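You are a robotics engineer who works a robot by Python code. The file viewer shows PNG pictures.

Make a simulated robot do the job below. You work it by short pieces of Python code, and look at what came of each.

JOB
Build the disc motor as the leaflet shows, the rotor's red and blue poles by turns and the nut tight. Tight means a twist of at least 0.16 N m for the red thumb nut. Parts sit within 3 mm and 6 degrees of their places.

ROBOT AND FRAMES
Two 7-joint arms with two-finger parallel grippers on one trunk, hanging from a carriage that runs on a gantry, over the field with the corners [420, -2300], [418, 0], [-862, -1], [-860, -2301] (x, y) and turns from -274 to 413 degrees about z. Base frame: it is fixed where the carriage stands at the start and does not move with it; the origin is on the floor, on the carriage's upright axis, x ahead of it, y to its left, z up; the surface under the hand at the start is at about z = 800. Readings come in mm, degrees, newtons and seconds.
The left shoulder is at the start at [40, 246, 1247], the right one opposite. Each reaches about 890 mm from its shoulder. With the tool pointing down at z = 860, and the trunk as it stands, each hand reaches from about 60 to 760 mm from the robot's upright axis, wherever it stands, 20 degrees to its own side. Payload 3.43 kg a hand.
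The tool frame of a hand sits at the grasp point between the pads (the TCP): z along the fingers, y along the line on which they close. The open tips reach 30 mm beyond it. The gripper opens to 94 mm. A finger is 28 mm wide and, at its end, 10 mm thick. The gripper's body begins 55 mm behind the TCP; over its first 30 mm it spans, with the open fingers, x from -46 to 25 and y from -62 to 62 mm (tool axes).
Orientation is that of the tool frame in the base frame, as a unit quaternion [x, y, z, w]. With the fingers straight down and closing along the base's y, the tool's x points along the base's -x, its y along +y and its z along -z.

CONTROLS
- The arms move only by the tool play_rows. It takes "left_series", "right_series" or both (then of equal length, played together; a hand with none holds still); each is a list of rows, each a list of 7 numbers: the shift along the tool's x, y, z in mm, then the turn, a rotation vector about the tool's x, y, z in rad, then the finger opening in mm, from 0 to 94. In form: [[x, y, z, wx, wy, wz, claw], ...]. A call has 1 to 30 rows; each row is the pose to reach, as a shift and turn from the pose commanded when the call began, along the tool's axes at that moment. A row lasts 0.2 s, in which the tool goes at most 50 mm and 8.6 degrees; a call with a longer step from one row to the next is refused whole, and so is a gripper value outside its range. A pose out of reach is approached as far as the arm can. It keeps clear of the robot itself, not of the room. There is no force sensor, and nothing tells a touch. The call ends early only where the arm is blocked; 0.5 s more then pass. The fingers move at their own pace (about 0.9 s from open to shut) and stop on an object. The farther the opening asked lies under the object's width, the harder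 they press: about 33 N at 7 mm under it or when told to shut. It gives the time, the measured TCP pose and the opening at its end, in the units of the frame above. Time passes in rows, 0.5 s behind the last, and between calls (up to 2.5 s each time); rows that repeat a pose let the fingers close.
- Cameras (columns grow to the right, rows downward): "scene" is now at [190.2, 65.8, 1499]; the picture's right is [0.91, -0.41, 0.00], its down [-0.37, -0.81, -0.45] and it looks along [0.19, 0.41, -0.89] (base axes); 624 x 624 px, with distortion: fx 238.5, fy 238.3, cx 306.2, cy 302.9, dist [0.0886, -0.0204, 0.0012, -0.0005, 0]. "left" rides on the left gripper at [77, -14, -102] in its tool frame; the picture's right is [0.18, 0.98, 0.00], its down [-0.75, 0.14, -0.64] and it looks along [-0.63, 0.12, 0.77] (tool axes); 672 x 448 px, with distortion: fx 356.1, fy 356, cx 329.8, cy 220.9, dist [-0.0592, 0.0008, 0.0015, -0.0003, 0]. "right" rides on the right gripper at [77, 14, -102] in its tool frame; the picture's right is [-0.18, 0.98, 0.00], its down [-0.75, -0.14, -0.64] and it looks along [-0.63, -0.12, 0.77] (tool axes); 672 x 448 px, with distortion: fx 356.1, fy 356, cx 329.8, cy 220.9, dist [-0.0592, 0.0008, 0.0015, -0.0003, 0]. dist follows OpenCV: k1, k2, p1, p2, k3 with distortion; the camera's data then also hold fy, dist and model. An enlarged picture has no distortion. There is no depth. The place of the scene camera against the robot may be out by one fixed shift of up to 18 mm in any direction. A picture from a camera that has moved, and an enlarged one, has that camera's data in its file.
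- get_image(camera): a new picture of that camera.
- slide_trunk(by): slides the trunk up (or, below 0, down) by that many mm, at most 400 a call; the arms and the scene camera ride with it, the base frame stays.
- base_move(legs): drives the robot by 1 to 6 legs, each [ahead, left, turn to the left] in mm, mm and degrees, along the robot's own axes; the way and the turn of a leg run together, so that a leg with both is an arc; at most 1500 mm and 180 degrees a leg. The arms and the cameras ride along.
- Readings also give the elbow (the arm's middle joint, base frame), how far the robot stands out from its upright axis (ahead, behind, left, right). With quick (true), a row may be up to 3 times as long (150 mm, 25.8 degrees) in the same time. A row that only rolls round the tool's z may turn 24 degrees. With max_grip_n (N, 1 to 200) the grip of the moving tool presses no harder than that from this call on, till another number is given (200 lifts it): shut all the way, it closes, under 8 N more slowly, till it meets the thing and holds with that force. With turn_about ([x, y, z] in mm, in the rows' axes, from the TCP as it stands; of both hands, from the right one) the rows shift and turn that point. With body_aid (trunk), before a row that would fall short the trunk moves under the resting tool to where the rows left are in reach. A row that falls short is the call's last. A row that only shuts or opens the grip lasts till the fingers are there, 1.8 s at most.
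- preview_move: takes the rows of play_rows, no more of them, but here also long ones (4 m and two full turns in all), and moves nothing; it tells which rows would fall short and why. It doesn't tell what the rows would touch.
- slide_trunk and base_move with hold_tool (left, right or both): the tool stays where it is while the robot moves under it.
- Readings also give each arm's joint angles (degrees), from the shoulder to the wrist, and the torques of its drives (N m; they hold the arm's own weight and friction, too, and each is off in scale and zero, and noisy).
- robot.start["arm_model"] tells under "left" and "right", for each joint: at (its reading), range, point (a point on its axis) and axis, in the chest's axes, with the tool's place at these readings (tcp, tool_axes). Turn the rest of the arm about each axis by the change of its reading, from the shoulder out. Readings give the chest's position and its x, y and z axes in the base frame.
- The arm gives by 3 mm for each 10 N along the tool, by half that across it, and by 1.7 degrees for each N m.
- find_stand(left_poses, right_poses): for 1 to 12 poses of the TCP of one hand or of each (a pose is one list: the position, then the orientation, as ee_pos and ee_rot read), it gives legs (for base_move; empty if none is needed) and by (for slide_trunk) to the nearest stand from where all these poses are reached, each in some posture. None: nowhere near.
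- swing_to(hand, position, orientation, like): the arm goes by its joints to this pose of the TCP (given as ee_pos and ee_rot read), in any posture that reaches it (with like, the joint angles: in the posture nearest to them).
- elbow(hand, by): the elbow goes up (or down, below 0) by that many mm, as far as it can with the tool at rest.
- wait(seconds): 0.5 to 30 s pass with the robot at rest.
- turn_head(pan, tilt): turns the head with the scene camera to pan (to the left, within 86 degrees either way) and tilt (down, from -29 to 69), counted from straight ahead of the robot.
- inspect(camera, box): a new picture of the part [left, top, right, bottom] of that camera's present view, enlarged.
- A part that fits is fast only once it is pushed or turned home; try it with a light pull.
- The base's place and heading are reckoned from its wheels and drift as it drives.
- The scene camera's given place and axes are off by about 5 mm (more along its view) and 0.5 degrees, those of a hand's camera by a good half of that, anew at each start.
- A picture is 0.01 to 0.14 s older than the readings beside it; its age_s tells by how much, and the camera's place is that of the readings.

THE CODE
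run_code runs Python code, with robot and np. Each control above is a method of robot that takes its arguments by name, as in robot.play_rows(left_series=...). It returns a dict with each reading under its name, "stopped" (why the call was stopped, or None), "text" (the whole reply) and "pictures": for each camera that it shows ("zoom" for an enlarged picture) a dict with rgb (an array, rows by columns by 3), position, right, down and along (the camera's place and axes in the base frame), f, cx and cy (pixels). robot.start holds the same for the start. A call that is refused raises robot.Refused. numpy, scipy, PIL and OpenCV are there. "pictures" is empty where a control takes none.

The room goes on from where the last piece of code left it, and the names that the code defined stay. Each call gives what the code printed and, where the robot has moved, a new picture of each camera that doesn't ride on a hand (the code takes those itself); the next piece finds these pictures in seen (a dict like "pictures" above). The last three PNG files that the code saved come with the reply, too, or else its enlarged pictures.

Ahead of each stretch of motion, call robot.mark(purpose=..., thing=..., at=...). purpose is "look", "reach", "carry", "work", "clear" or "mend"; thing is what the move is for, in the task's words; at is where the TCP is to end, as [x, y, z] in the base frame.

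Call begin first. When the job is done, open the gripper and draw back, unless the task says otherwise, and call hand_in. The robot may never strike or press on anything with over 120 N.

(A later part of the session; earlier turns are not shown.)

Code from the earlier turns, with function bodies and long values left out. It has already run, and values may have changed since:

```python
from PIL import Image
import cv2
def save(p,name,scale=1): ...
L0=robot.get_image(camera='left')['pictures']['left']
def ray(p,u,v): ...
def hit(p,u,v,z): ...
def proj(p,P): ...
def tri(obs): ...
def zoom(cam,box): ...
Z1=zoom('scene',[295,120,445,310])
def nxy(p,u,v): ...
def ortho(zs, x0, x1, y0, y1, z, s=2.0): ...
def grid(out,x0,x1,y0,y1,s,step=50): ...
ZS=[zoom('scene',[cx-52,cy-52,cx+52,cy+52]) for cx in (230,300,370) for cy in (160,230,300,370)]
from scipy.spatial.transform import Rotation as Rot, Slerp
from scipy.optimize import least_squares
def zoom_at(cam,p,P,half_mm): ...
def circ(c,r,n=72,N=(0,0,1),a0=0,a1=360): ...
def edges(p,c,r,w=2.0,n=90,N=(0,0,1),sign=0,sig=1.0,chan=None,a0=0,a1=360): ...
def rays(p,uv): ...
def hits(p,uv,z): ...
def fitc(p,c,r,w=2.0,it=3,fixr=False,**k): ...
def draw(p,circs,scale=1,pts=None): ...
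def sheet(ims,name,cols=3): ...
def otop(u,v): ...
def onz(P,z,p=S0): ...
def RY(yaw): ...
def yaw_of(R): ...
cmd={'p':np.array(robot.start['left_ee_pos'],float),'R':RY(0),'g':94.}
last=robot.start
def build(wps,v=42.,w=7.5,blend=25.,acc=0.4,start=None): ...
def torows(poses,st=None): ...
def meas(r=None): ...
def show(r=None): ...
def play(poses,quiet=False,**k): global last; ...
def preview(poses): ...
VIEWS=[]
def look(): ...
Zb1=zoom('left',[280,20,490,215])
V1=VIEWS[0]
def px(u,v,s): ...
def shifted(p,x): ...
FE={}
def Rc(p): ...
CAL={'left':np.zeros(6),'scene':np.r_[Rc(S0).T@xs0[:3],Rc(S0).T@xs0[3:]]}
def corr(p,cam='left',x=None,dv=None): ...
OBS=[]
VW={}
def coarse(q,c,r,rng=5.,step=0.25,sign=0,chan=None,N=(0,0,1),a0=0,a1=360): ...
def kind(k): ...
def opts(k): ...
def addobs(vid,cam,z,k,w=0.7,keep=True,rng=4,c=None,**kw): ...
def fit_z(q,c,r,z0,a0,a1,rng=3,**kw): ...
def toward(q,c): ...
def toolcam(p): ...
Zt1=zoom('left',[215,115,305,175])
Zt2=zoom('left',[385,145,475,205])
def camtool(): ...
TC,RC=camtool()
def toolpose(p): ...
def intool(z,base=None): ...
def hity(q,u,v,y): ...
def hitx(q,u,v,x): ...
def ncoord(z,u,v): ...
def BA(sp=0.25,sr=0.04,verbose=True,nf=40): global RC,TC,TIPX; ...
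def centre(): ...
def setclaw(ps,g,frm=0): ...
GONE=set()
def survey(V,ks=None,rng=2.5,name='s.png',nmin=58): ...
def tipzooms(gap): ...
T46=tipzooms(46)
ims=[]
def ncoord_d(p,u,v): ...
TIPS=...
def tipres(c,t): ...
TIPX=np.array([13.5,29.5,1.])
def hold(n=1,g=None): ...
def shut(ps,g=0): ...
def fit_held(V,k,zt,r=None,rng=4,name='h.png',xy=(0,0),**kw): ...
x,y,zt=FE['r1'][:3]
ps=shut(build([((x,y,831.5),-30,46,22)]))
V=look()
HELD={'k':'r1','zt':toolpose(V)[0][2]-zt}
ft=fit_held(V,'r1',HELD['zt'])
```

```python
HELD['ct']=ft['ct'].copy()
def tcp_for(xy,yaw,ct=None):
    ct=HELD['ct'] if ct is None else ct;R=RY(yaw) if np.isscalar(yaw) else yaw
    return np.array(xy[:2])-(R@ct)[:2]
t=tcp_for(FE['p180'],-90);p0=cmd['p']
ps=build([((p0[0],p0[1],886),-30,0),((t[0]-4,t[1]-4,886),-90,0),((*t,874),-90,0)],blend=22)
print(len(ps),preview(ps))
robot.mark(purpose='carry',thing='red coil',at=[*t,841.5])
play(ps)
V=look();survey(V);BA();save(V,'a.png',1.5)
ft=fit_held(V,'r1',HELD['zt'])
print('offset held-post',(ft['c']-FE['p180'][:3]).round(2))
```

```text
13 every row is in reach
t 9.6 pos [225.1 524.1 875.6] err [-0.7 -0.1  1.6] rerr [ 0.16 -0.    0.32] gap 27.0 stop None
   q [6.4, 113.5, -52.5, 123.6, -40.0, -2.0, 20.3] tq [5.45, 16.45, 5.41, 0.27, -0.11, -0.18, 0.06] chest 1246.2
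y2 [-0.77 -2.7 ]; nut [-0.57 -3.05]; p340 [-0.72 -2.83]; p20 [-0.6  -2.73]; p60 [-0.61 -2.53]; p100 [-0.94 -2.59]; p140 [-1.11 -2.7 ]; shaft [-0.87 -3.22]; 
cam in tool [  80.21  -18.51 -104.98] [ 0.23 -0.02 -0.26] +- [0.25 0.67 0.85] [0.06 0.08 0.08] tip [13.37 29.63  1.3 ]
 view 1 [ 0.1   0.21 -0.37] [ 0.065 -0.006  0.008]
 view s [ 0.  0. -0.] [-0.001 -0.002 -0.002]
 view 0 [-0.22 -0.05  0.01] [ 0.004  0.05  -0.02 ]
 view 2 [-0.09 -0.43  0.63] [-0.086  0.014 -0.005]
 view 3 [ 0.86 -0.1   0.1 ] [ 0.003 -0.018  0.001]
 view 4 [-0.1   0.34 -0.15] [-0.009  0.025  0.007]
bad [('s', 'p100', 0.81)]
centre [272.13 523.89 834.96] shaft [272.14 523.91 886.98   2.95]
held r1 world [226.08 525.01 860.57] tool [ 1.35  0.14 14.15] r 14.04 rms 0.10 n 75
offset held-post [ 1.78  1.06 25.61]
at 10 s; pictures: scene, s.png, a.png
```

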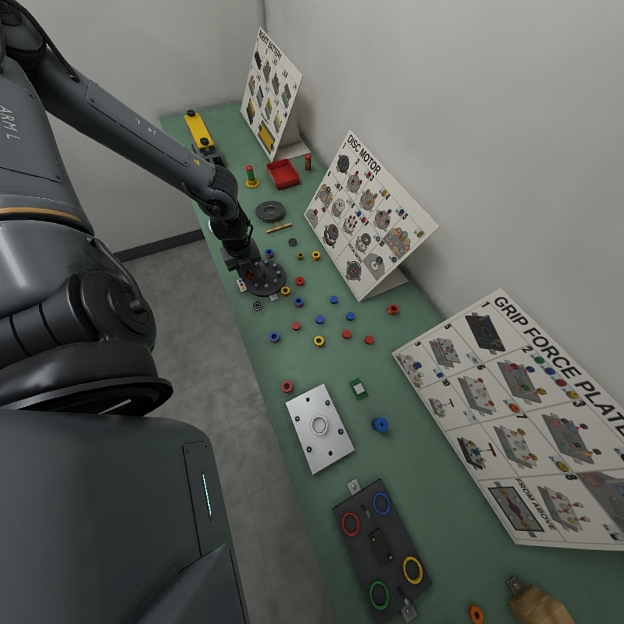

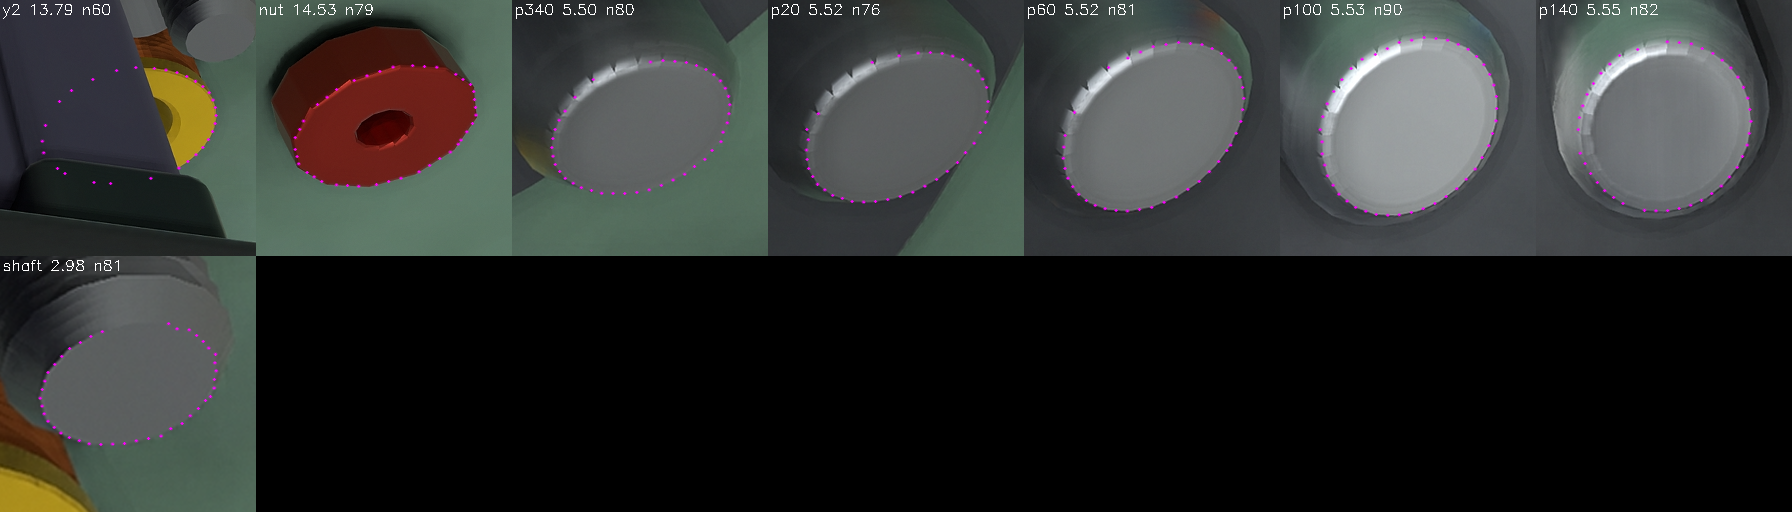

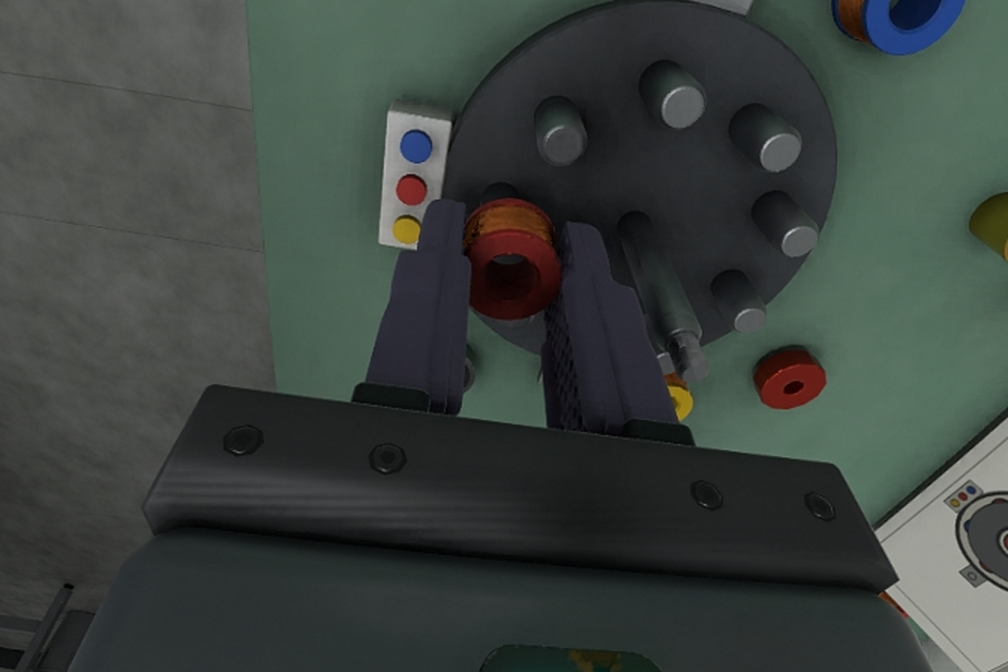

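```python
OBS[:]=[o for o in OBS if not(o['v']==4 and o['k']=='y2')]
_edges=edges
def edges(*a,**k):
    uv,st=_edges(*a,**k)
    if len(st)==0: return uv,st
    g=st>0.15*np.percentile(st,75);return uv[g],st[g]
BA(verbose=False)
def cv(V,z=None): return corr(z if z is not None else V,dv=VW[V['vid']]['dv'])
V1['vid']=1
Zk=zoom('left',[230,50,365,180]);save(Zk,'a.png',2)
print(tri([(cv(V1,Zb1),*px(755,120,2)),(cv(V),*px(416,146,1.5))]))
print(tri([(cv(V1,Zb1),*px(797,182,2)),(cv(V),*px(450,118,1.5))]))
print(tri([(cv(V1,Zb1),*px(817,49,2)),(cv(V),*px(387,111,1.5))]))
Vg=VIEWS[2];HELD['zt']=toolpose(Vg)[0][2]+VW[Vg['vid']]['dv'][2]-FE['r1'][2];print(HELD['zt'],FE['r1'])
ft=fit_held(V,'r1',HELD['zt'])
print('offset held-post',(ft['c']-FE['p180'][:3]).round(2))
```

```text
(array([194.30754736, 539.00344714, 815.6609706 ]), [np.float64(0.0237310521339218), np.float64(0.02373105213389016)])
(array([203.84143739, 548.26448379, 812.29142498]), [np.float64(0.49378618063090896), np.float64(0.4937861806310081)])
(array([184.36990514, 547.50741742, 813.83501551]), [np.float64(0.06887873295075196), np.float64(0.06887873295075524)])
12.887123060469321 [242.29610342 379.65145417 819.54155442  13.92145245]
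held r1 world [225.85 525.94 861.97] tool [ 2.35 -0.1  12.69] r 13.86 rms 0.08 n 65
offset held-post [ 1.56  2.01 27.05]
at 10 s; pictures: a.png
```

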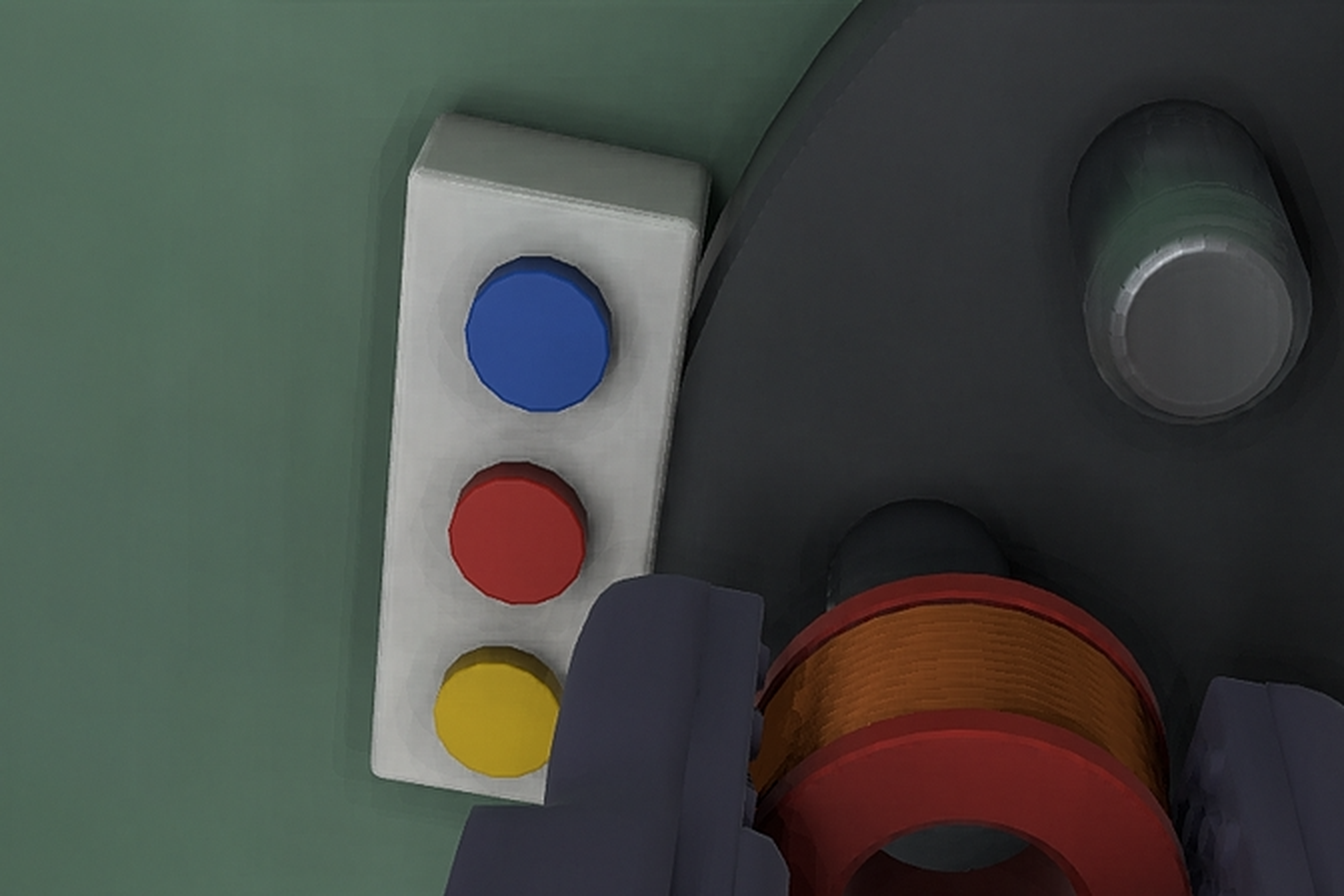

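```python
p0=cmd['p'].copy();t=p0[:2]-[1.6,1.8]
ps=build([((*t,871),-90,0,8),((*t,844.6),-90,0,9)],blend=1.5,acc=0.2)
print(len(ps))
play(ps)
V=look();survey(V,name=None);BA(verbose=False);print(toolpose(V)[0]+VW[V['vid']]['dv'][:3]-cmd['p'])
ft=fit_held(V,'r1',HELD['zt'])
print('offset held-post',(ft['c']-FE['p180'][:3]).round(2))
Image.fromarray(draw(ft['q'],[(ft['c']-[0,0,19.6],14),(FE['p180'][:3],5.45)],1.5,ft['uv'])).save('h.png')
```

```text
5
t 10.9 pos [224.5 522.7 845.6] err [0.3 0.3 1. ] rerr [0.16 0.   0.32] gap 27.0 stop None
   q [4.7, 108.9, -53.0, 121.0, -39.3, -5.1, 18.9] tq [5.47, 17.11, 5.15, 0.81, 0.04, -0.02, 0.01] chest 1246.2
nut [-1.38  0.32]; p180 [-1.68  0.28]; p220 [-1.62  0.38]; p340 [-1.5   0.39]; p60 [-1.59  0.46]; p100 [-1.63  0.42]; p140 [-1.69  0.38]; 
[ 0.05677534 -0.12901918  0.8895239 ]
held r1 world [224.23 524.74 832.71] tool [ 2.49 -0.04 12.78] r 13.85 rms 0.08 n 71
offset held-post [ 0.06  0.43 -2.1 ]
at 11 s; pictures: scene, h.png
```

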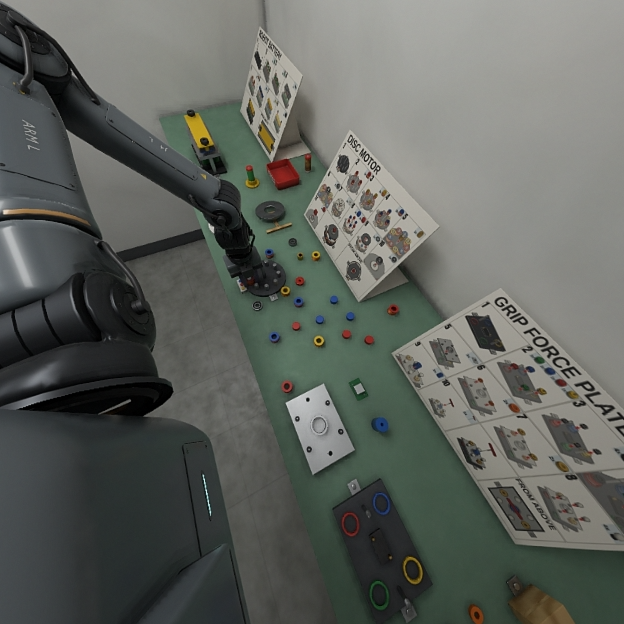

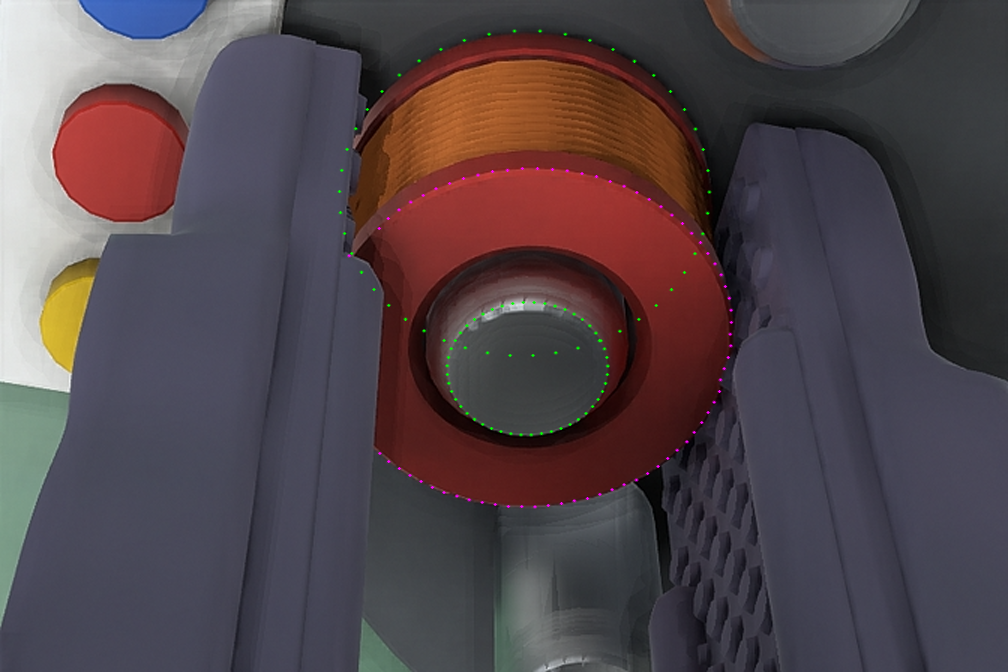

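```python
import inspect as _i
for W in VW.values(): W.setdefault('dv0',np.zeros(6))
for Vv in VIEWS:
    if 'vid' in Vv: VW[Vv['vid']]['dv0']=np.r_[0.5*(Vv['tcp']-toolpose(Vv)[0]),0,0,0];print(Vv['vid'],(Vv['tcp']-toolpose(Vv)[0]).round(2),VW[Vv['vid']]['dv'][:3].round(2),(Vv['tcp']-Vv['cmd']['p']).round(2))
def BA(sp=0.4,sr=0.06,verbose=True,nf=25):
    global TIPX,TC,RC
    TC,RC=camtool()
    ks=sorted({o['k'] for o in OBS});vs=[v for v in VW if any(o['v']==v for o in OBS)]
    ki={k:15+4*i for i,k in enumerate(ks)};vi={v:15+4*len(ks)+6*i for i,v in enumerate(vs)}
    x0=np.r_[CAL['left'],CAL['scene'],TIPX,np.concatenate([FE[k] for k in ks]),np.concatenate([VW[v]['dv'] for v in vs])]
    sc=np.r_[[1,1,1,.003,.003,.003]*2,1,1,1,np.ones(4*len(ks)),[1,1,1,.003,.003,.003]*len(vs)]
    groups={}
    for k in ks: groups.setdefault(kind(k) if '_' not in k else k,[]).append(ki[k])
    D=np.array([o['d'] for o in OBS]);ov=np.array([vs.index(o['v']) for o in OBS]);ok=np.array([ki[o['k']] for o in OBS])
    sg=np.array([(0.3 if kind(o['k']) in('pole','nut') else 0.12)*(2 if VW[o['v']]['cam']=='scene' else 1) for o in OBS])
    WP=np.array([VW[v]['pos'] for v in vs]);WR=np.array([VW[v]['R'] for v in vs]);isl=np.array([VW[v]['cam']=='left' for v in vs]);D0=np.array([VW[v].get('dv0',np.zeros(6)) for v in vs])
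    def res(x,parts=False):
        c=np.where(isl[:,None],x[:6],x[6:12]);dv=x[15+4*len(ks):].reshape(-1,6)
        P=WP+np.einsum('vij,vj->vi',WR,c[:,:3])+dv[:,:3];R=Rot.from_rotvec(dv[:,3:]).as_matrix()@WR@Rot.from_rotvec(c[:,3:]).as_matrix()
        d=np.einsum('oij,onj->oni',R[ov],D);P=P[ov];f=x[ok[:,None]+np.arange(4)]
        Q=P[:,None,:2]+d[...,:2]*((f[:,2]-P[:,2])[:,None]/d[...,2])[...,None]
        e0=(np.linalg.norm(Q-f[:,None,:2],axis=2)-f[:,3:4])/sg[:,None]/2
        if parts: return e0
        e=[e0.ravel(),x[:6]/np.array([3,3,3,.005,.005,.005]),x[6:12]/np.array([14,14,14,.009,.009,.009]),tipres(x[:6],x[12:15]),((dv-D0)/np.r_[[sp]*3,[np.radians(sr)]*3]).ravel()]
        for g,m in groups.items():
            if len(m)>1:
                zz=x[np.array(m)+2];rr=x[np.array(m)+3];e.append((zz-zz.mean())/0.1);e.append((rr-rr.mean())/0.03)
        return np.concatenate(e)
    s=least_squares(res,x0,x_scale=sc,loss='soft_l1',max_nfev=nf,ftol=1e-4);x=s.x
    CAL['left']=x[:6].copy();CAL['scene']=x[6:12].copy();TIPX=x[12:15].copy()
    for k in ks: FE[k]=x[ki[k]:ki[k]+4].copy()
    for v in vs: VW[v]['dv']=x[vi[v]:vi[v]+6].copy()
    if verbose:
        print('cam in tool',(TC+RC@x[:3]).round(2),np.degrees(x[3:6]).round(2),'tip',TIPX.round(2),'centre',centre().round(2),'shaft',FE['shaft'].round(2))
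        for v in vs[-2:]: print(' view',v,VW[v]['dv'][:3].round(2),np.degrees(VW[v]['dv'][3:]).round(3))
        print(' bad',[(o['v'],o['k'],round(float(np.sqrt(np.mean(e**2))),2)) for o,e in zip(OBS,res(x,True)) if np.sqrt(np.mean(e**2))>0.9])
def look():
    p=robot.get_image(camera='left')['pictures']['left']
    p['tcp'],p['Rt']=meas();p['gap']=last['left_finger_gap'];p['cmd']=dict(cmd);VIEWS.append(p);p['vid']=len(VIEWS)
    d0=np.r_[0.5*(p['tcp']-toolpose(p)[0]),0,0,0]
    VW[p['vid']]=dict(cam='left',pos=np.array(p['position'],float),R=Rc(p),dv=d0.copy(),dv0=d0)
    return p
def truepos(V): return toolpose(V)[0]+VW[V['vid']]['dv'][:3]
BA()
p0=cmd['p'];x,y=FE['r2'][:2];print(FE['r2'])
ps=build([((p0[0],p0[1],880),-90,34),((x,y,880),-90,44),((x,y,833),-90,44)])
print(len(ps),preview(ps))
o=ortho([corr(z,'scene') for z in ZS],120,700,50,950,800,1.9)
Image.fromarray(grid(o,120,700,50,950,1.9)).save('top.png')
```

```text
1 [0.52 0.18 0.28] [ 0.07  0.25 -0.28] [ 0.3 -0.7  1.5]
2 [ 0.31 -0.8   0.12] [-0.23 -0.38  0.73] [ 0.58 -0.59  0.  ]
3 [ 0.71 -0.38 -0.3 ] [ 0.66 -0.06  0.18] [-0.07 -0.38  0.5 ]
4 [-1.21  0.76  0.74] [-0.5   0.56 -0.15] [-0.72 -0.05  1.6 ]
5 [ 1.44  0.3  -0.  ] [ 1.22 -0.18 -0.11] [0.28 0.35 1.  ]
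cam in tool [  80.46  -18.45 -104.62] [ 0.25 -0.01 -0.3 ] tip [13.84 29.62  1.12] centre [271.93 524.46 834.52] shaft [271.96 524.49 886.56   2.95]
 view 4 [-0.68  0.56 -0.12] [-0.008  0.038  0.016]
 view 5 [ 1.07 -0.23 -0.17] [ 0.005 -0.012 -0.022]
 bad [(5, 'p220', 0.93)]
[205.30477241 174.08006639 819.11765706  13.93250141]
13 left hand would fall short: row 7, 8, 9, 10, 11, 12, 13 (row 7: joint 4, 5 at its end (1 is at the shoulder); short by 29.0 mm and 0.0 degrees; another posture of the arm reaches the last pose; with body_aid the robot looks for a place from which the rows are in reach)
at 11 s; pictures: scene, top.png
```

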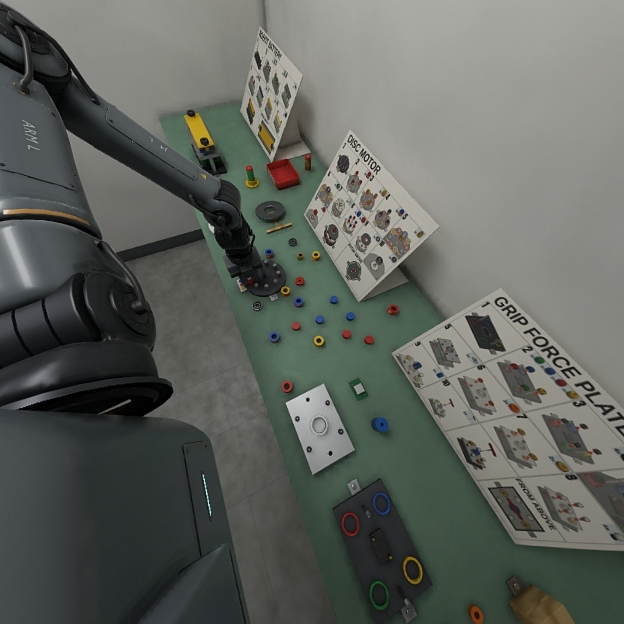

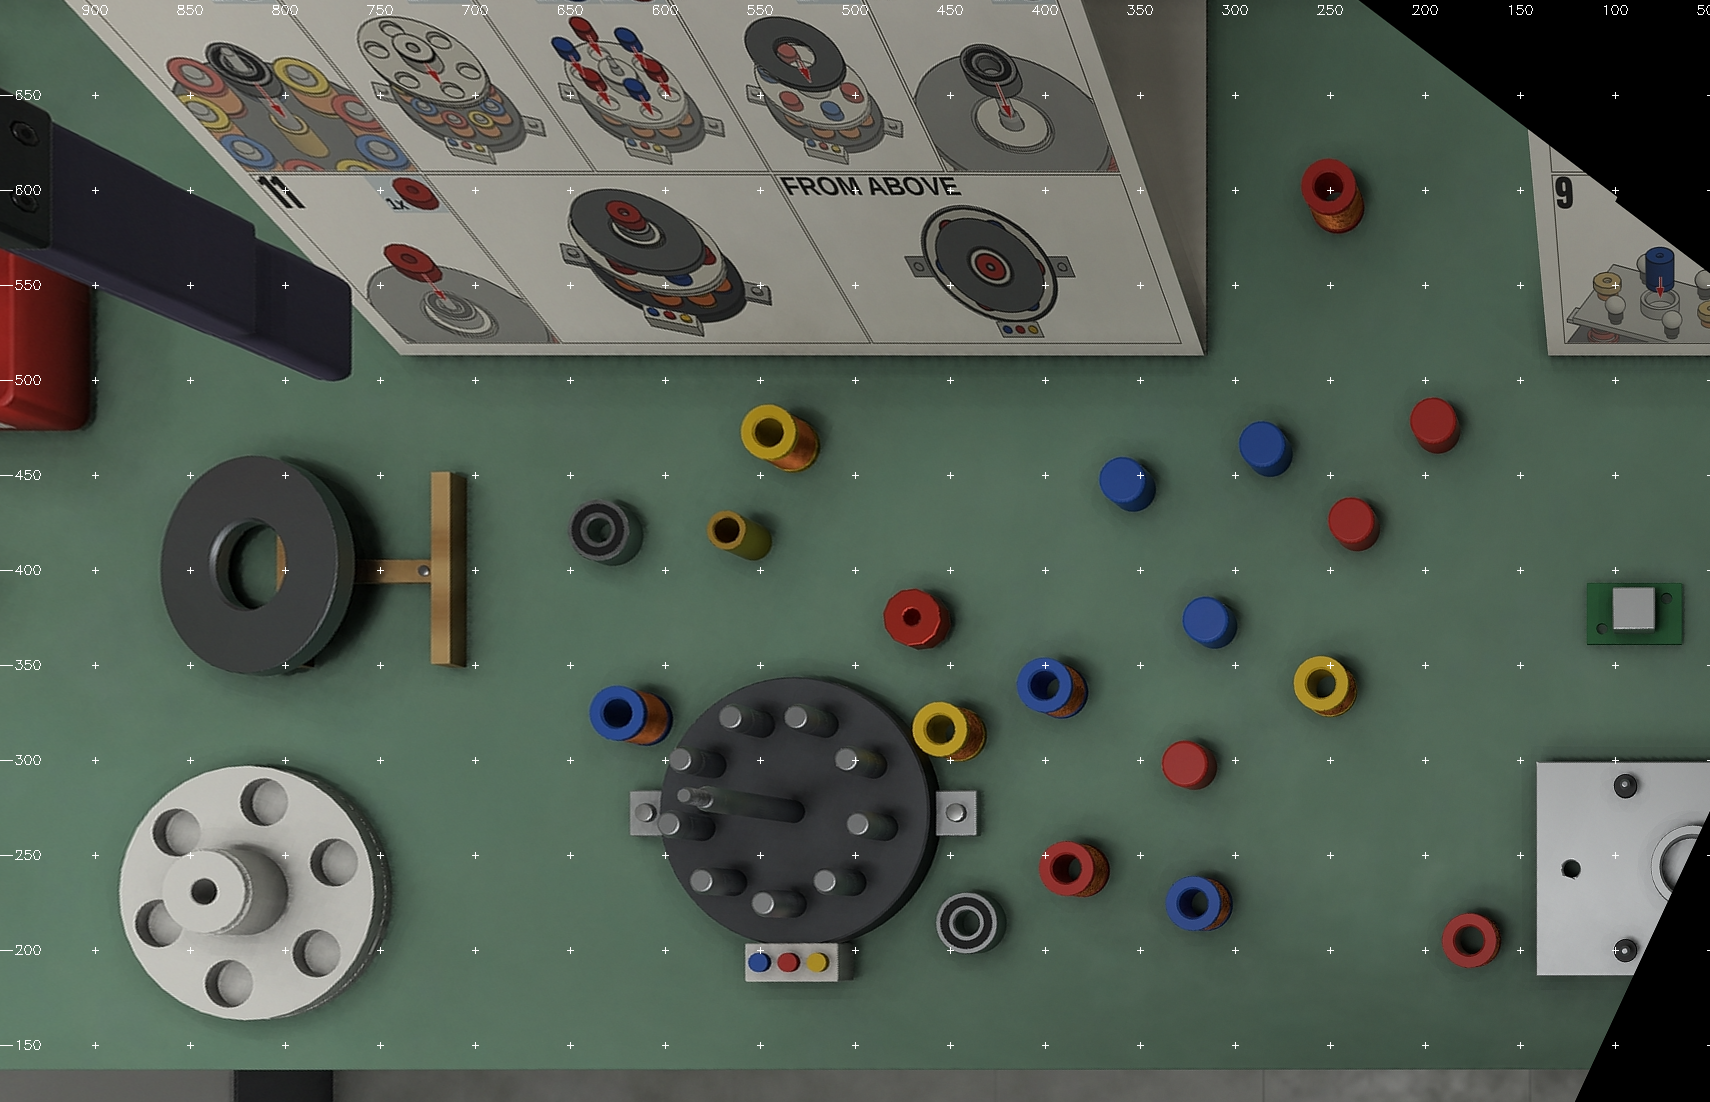

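```python
def pv(wps,dz=0):
    ps=[(np.array(w[0],float)-[0,0,dz],RY(w[1]) if np.isscalar(w[1]) else w[1],40) for w in wps]
    return robot.preview_move(left_series=torows(ps))['text']
p0=cmd['p'];x,y=FE['r2'][:2]
for dz in (40,70,100,130):
    print(dz,pv([(p0,-90),((p0[0],p0[1],880),-90),((x,y,880),-90),((x,y,833),-90),((x,y,885),-90),((296,440,885),0),((296,483,842),30),((296,483,885),30),((400,300,900),0),((592,247,900),0),((592,247,833),0),((592,247,900),0),((400,400,900),0),((330,560,900),-30),((296,566,842),-30)],dz))
    print('   far',pv([((272,524,930),0),((322,610,833),0),((419,628,833),0),((230,805,870),0),((400,800,870),0)],dz))
```

```text
40 every row is in reach
   far left hand would fall short: row 5 (row 5: joint 3, 4 at its end (1 is at the shoulder); short by 9.0 mm and 0.0 degrees; another posture of the arm reaches the last pose; with body_aid the robot looks for a place from which the rows are in reach)
70 every row is in reach
   far left hand would fall short: row 5 (row 5: joint 3, 4 at its end (1 is at the shoulder); short by 18.0 mm and 0.0 degrees; the last pose is in reach with the trunk moved by -50.0 mm; with body_aid the robot looks for a place from which the rows are in reach)
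100 every row is in reach
   far left hand would fall short: row 5 (row 5: joint 3 at its end (1 is at the shoulder); short by 38.0 mm and 0.0 degrees; the last pose is in reach with the trunk moved by -50.0 mm; with body_aid the robot looks for a place from which the rows are in reach)
130 every row is in reach
   far left hand would fall short: row 5 (row 5: the arm is stretched; short by 66.0 mm and 0.0 degrees; the last pose is in reach with the trunk moved by -100.0 mm; with body_aid the robot looks for a place from which the rows are in reach)
at 11 s; pictures: scene
```

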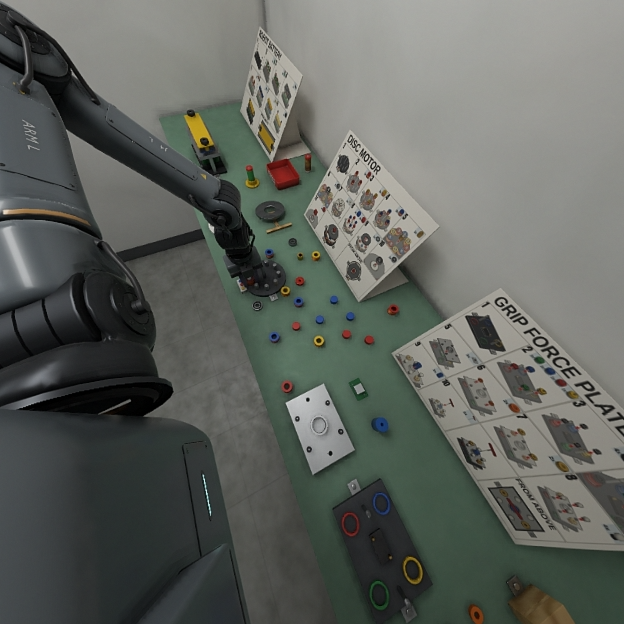

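```python
robot.mark(purpose='clear',thing='red coil',at=[cmd['p'][0],cmd['p'][1],cmd['p'][2]+50])
play(hold(1,33.5))
c0=last['chest position'][2]
last=robot.slide_trunk(by=50);print(last['text'])
cmd['p']=cmd['p']+[0,0,50];show()
V=look();save(V,'a.png',1.5)
FE['r1_']=np.r_[FE['p180'][:2],829.3,13.93]
z=zoom_at('left',corr(V),FE['r1_'][:3],26);ft,im=addobs(V['vid'],'left',z,'r1_',keep=False);print(ft['c'],ft['r']);del FE['r1_']
save(z,'b.png',1.5)
```

```text
t 11.9 pos [226.3 522.1 845.8] err [ 2.1 -0.3  1.2] rerr [ 0.16 -0.32 -0.16] gap 32.4 stop None
   q [4.6, 108.9, -53.1, 121.1, -39.0, -5.2, 18.5] tq [4.48, 17.34, 3.69, 0.7, -0.75, 0.06, -0.05] chest 1246.2
time: 13.1
left_ee_pos: [224.1, 523.4, 894.9]
left_ee_rot: [0.709, 0.705, 0.001, 0.0]
left_finger_gap: 33.3
left_joint angles: [4.5, 109.0, -52.9, 121.1, -39.3, -5.1, 18.5]
left_joint torques: [5.97, 17.3, 5.17, 0.93, -0.15, -0.07, 0.08]
left_elbow: [53.0, 574.4, 1385.2]
right_ee_pos: [540.4, -374.3, 1312.8]
right_ee_rot: [0.0, 1.0, 0.001, 0.0]
right_finger_gap: 94.0
right_joint angles: [139.3, -6.9, 128.3, 70.6, 83.6, 55.1, -139.5]
right_joint torques: [22.82, 0.38, -1.42, -3.12, -0.14, 0.05, 0.4]
right_elbow: [276.6, -228.4, 1540.8]
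trunk travel left (down, up): [-450.0, 331.0]
robot x, y, heading: [-0.9, -2.6, 0.0]
stands out: [595.0, 94.0, 644.0, 479.0]
chest position: [0.4, 0.4, 1295.4]
chest axes: [[1.0, 0.0, -0.0001], [0.0, 1.0, -0.0001], [0.0001, 0.0001, 1.0]]
head pan, tilt: [65.5, 63.0]
t 13.1 pos [224.1 523.4 894.9] err [-0.1  1.   0.3] rerr [ 0.08 -0.08 -0.32] gap 33.3 stop None
   q [4.5, 109.0, -52.9, 121.1, -39.3, -5.1, 18.5] tq [5.97, 17.3, 5.17, 0.93, -0.15, -0.07, 0.08] chest 1295.4
[224.82631994 524.27746791 829.3       ] 14.08532228199406
at 13 s; pictures: scene, a.png, b.png
```

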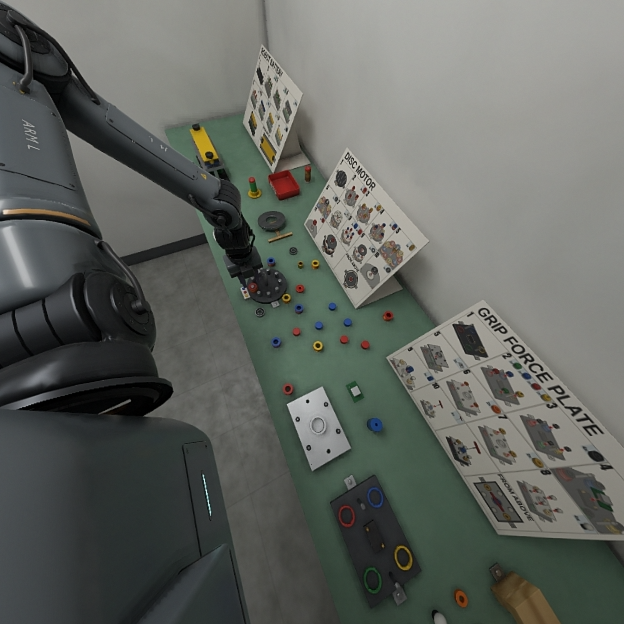

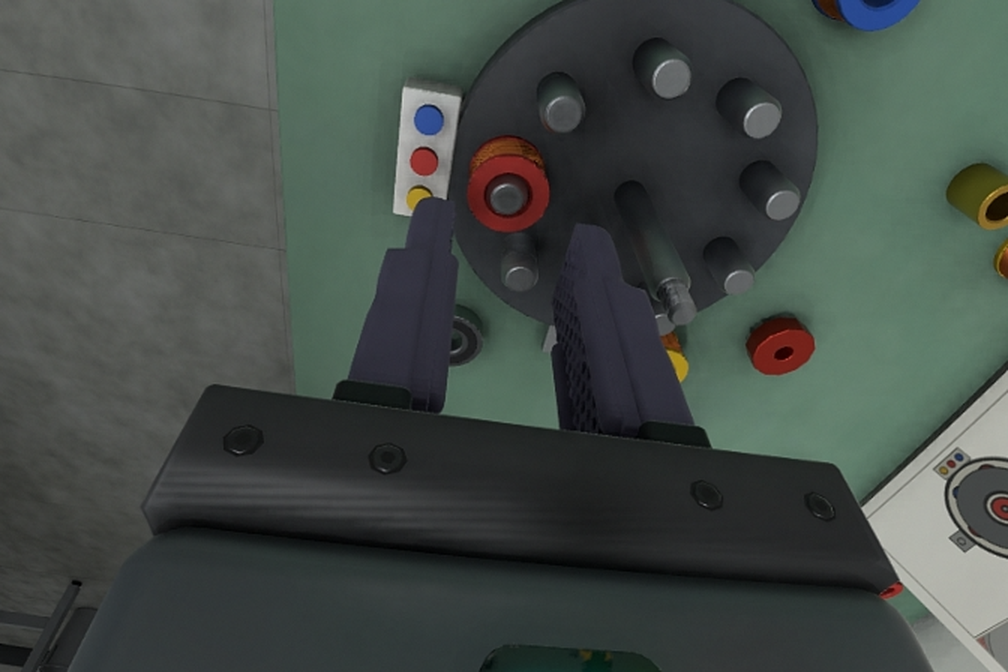

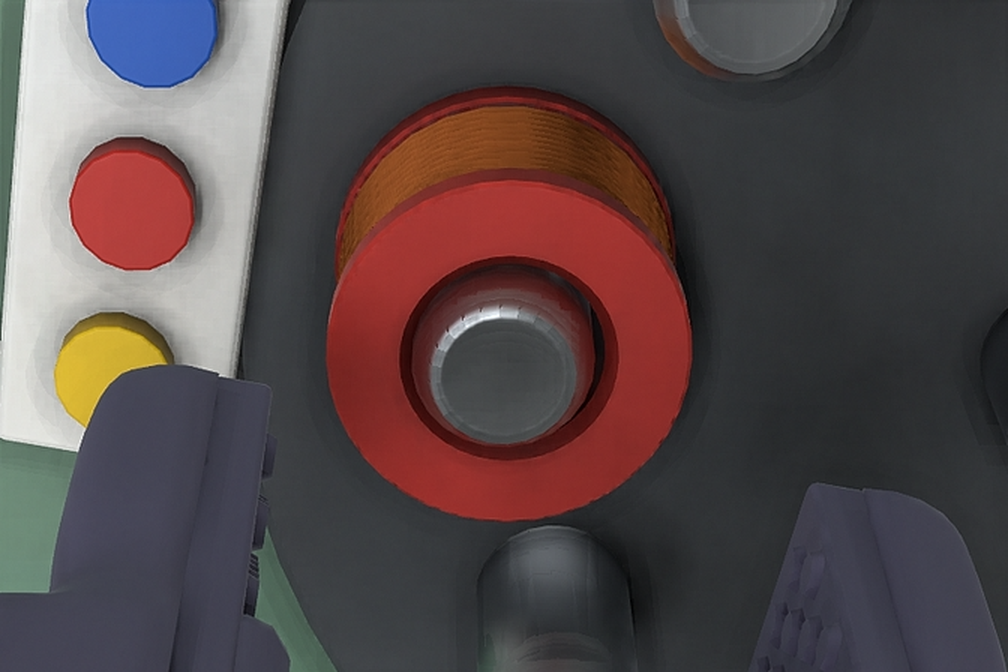

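```python
def placed(k,xyz,r=None): FE[k+'_']=np.r_[xyz,r or FE[k][3]]
_kind=kind
def kind(k): return _kind(k.rstrip('_'))
placed('r1',[*FE['p180'][:2],830.]);survey(V,name=None);BA();print(FE['r1_'])
def grab(k,wps,g_open,force=20,thing='',frm=1):
    ps=setclaw(build(wps),g_open,frm);msg=preview(ps)
    assert 'every row is in reach' in msg,msg
    robot.mark(purpose='reach',thing=thing,at=[float(a) for a in wps[-1][0]])
    play(shut(ps),max_grip_n=force)
    V=look();GONE.add(k);survey(V,name=None);BA(verbose=False)
    HELD.clear();HELD.update(k=k,zt=truepos(V)[2]-FE[k][2],V=V)
    ft=fit_held(V,k,HELD['zt']);HELD['ct']=ft['ct'].copy()
    return V,ft
x,y=FE['r2'][:2]
V,ft=grab('r2',[((x,y+25,880),-90,44),((x,y,868),-90,44),((x,y,833),-90,44,20)],44,thing='red coil',frm=0)
Image.fromarray(draw(ft['q'],[(ft['c']-[0,0,19.6],14)],1.5,ft['uv'])).save('h.png');save(V,'a.png',1.5)
```

```text
nut [-0.1   0.31]; p180 [0.12 0.56]; p220 [0.   0.59]; p340 [0.05 0.48]; p20 [0.16 0.44]; p60 [0.23 0.52]; p100 [0.18 0.6 ]; p140 [0.19 0.63]; shaft [0.05 0.51]; r1_ [0.69 0.14]; 
cam in tool [  80.03  -18.42 -104.54] [ 0.25 -0.02 -0.3 ] tip [13.47 29.62  1.07] centre [272.09 524.54 834.4 ] shaft [272.11 524.57 886.45   2.96]
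 view 5 [ 1.15 -0.01 -0.14] [ 0.01  -0.008 -0.035]
 view 6 [ 0.12  0.75 -0.01] [-0.026  0.009  0.086]
 bad [(5, 'p220', 0.93)]
[2.06552894e+02 5.98862572e+02 9.92650692e+02 5.73585504e-01]
t 17.5 pos [206.4 173.9 831.6] err [ 1.  -0.2 -1.4] rerr [ 0.24 -0.08 -0.08] gap 25.3 stop None
   q [63.5, 41.0, -111.3, 132.1, -73.6, -40.8, 88.9] tq [12.2, 2.21, 4.89, 5.46, -0.13, -0.04, 0.01] chest 1296.3

held r2 world [206.2  173.72 819.54] tool [-0.2  -0.06 12.54] r 13.77 rms 0.09 n 57
at 18 s; pictures: scene, h.png, a.png
```

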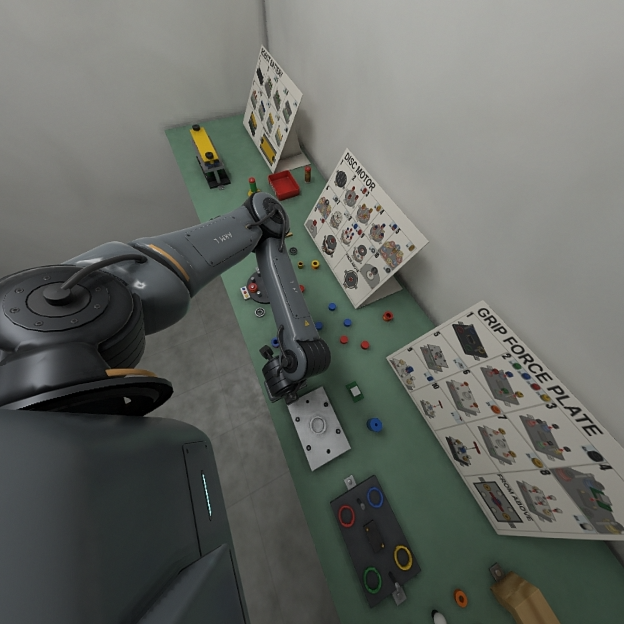

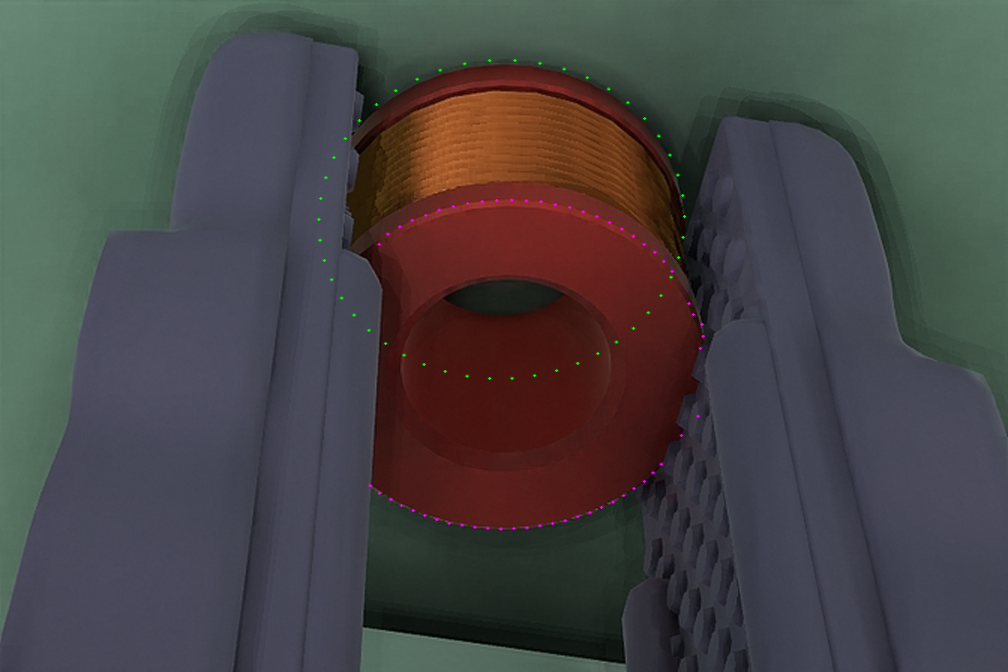

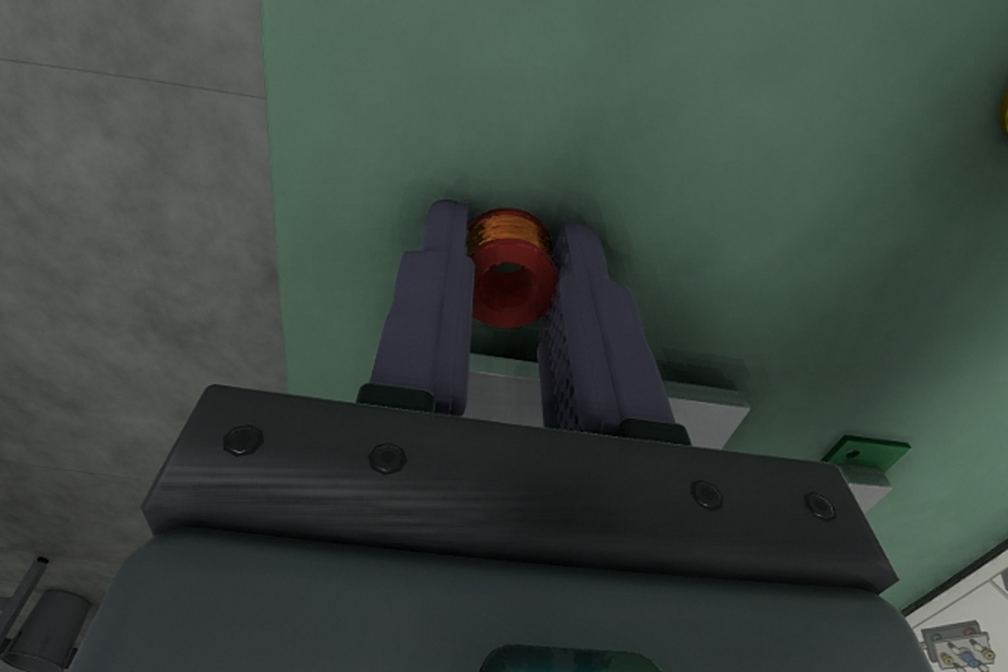

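```python
OBS[:]=[o for o in OBS if o['k']!='r1_'];del FE['r1_']
qz=corr(Z1,'scene');tr=hity(qz,543,348,316);print('leaflet top',tr,hit(qz,277,597,800),hit(qz,92,302,800),hity(qz,245,30,738))
LEAF=[(513,tr[0],tr[2],316,738),(513,tr[0],tr[2],-330,136)]
EXTRA={'r1':(*FE['p180'][:2],14,830),'rotor':(230,812,66,818),'hub':(230,812,20,840),'ring':(402,805,56,830),'bar':(400,712,52,810)}
def boxpts(x0,x1,y0,y1,z0,z1,s=3.):
    g=[np.linspace(a,b,max(2,int(abs(b-a)/s)+2)) for a,b in((x0,x1),(y0,y1),(z0,z1))]
    X=np.stack(np.meshgrid(*g,indexing='ij'),-1);m=np.ones(X.shape[:3],bool);m[1:-1,1:-1,1:-1]=False
    return X[m]
def handpts(g):
    P=[]
    for s in(-1,1):
        P+=[boxpts(-14,14,s*g/2,s*(g/2+10),2,30),boxpts(-14,14,s*g/2,s*(g/2+15.5),-55,2,5)]
    P+=[boxpts(-46,25,-max(52,g/2+15.5),max(52,g/2+15.5),-125,-55,8),boxpts(60,112,-40,8,-150,-88,12),boxpts(-45,45,-45,45,-260,-125,20)]
    return np.vstack(P)
def obstacles(skip=()):
    C=centre();O={'shaft':(C[0],C[1],6,875),'stud':(C[0],C[1],4,886.6),'plate':(C[0],C[1],70,810)}
    for k in FE:
        if k in GONE or k=='shaft': continue
        O[k]=(FE[k][0],FE[k][1],{'post':6.6,'bear':16,'nut':15,'slv':10,'coil':14,'pole':12}[kind(k)],FE[k][2]+(0.8 if kind(k)=='pole' else 0))
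    for j,yy in enumerate((509,524,539)): O['term%d'%j]=(194,yy,10,816.5)
    O['tab0']=(272,444,14,807);O['tab1']=(272,604,14,807)
    O.update(EXTRA);return {k:v for k,v in O.items() if k not in skip}
def clear(ps,skip=(),held=None,gap=None,hskip=(),top=4):
    O=obstacles(skip);A=np.array(list(O.values()));nm=list(O);best={}
    seq=[(cmd['p'],cmd['R'],cmd['g'])]+list(ps)
    for (pa,Ra,ga),(pb,Rb,gb) in zip(seq[:-1],seq[1:]):
        n=max(1,int(np.linalg.norm(pb-pa)/8));rv=Rot.from_matrix(Ra.T@Rb).as_rotvec()
        for f in np.linspace(0,1,n+1)[1:]:
            p=pa+f*(pb-pa);R=Ra@Rot.from_rotvec(f*rv).as_matrix();sets=[('',handpts(gap if gap else gb))]
            if held is not None: sets.append(('held:',held))
            for tag,H in sets:
                Wp=H@R.T+p;Wl=Wp[Wp[:,2]<960]
                if len(Wl):
                    near=np.where(np.linalg.norm(A[:,:2]-p[:2],axis=1)<260)[0]
                    for j in near:
                        if tag and nm[j] in hskip: continue
                        dr=np.linalg.norm(Wl[:,:2]-A[j,:2],axis=1)-A[j,2];dz=Wl[:,2]-A[j,3]
                        d=np.where((dr>0)&(dz>0),np.hypot(dr,dz),np.maximum(dr,dz)).min();best[tag+nm[j]]=min(best.get(tag+nm[j],1e9),d)
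                if not tag: best['table']=min(best.get('table',1e9),Wp[:,2].min()-800)
                for j,(x0,x1,zt,y0,y1) in enumerate(LEAF):
                    nv=np.array([-(zt-800),x1-x0]);nv=nv/np.linalg.norm(nv)
                    dn=np.maximum((Wp[:,0]-x0)*nv[0]+(Wp[:,2]-800)*nv[1],Wp[:,2]-zt);dy=np.maximum(y0-Wp[:,1],Wp[:,1]-y1)
                    d=np.where((dn>0)&(dy>0),np.hypot(dn,dy),np.maximum(dn,dy)).min();best['leaf%d'%j]=min(best.get('leaf%d'%j,1e9),d)
    r=sorted(best.items(),key=lambda a:a[1])[:top];print('clear',[(a,round(float(b),1)) for a,b in r]);return r[0][1]
def cylpts(ct,r,h): 
    return np.vstack([circ([ct[0],ct[1],ct[2]+z],rr,36)[0] for z in np.linspace(0,h,4) for rr in (r,r/2)])
RTRUE={'coil':13.93}
def refine_zt(V,k,wr=0.65):
    ft=fit_held(V,k,HELD['zt']);zr=HELD['zt']+(RTRUE[kind(k)]/ft['r']-1)*(104.5+HELD['zt'])
    print('zt by height %.2f by size %.2f'%(HELD['zt'],zr));HELD['zt']+=wr*(zr-HELD['zt']);ft=fit_held(V,k,HELD['zt']);HELD['ct']=ft['ct'].copy();return ft
ft=refine_zt(V,'r2')
p0=cmd['p'];t=tcp_for(FE['p60'],-30)
ps=build([((p0[0],p0[1]+3,875),-90,0),((255,400,935),-60,0),((*t,935),-30,0),((*t,875),-30,0)],blend=35)
print(len(ps),preview(ps));clear(ps,held=cylpts(HELD['ct'],14,20),gap=27)
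```

```text
leaflet top [ 667.4445581   316.         1058.72309395] [512.99269806 316.89118689 800.        ] [514.14486754 739.56141327 800.        ] [ 666.3978469   738.         1060.70444082]
held r2 world [206.2  173.72 819.54] tool [-0.2  -0.06 12.54] r 13.77 rms 0.07 n 56
zt by height 13.19 by size 14.55
held r2 world [206.31 173.12 818.66] tool [-0.8   0.05 13.42] r 13.87 rms 0.08 n 56
15 every row is in reach
clear [('held:p60', 7.3), ('table', 10.9), ('p60', 12.7), ('shaft', 12.9)]
at 18 s; pictures: scene, 188_zoom.png, 189_zoom.png
```

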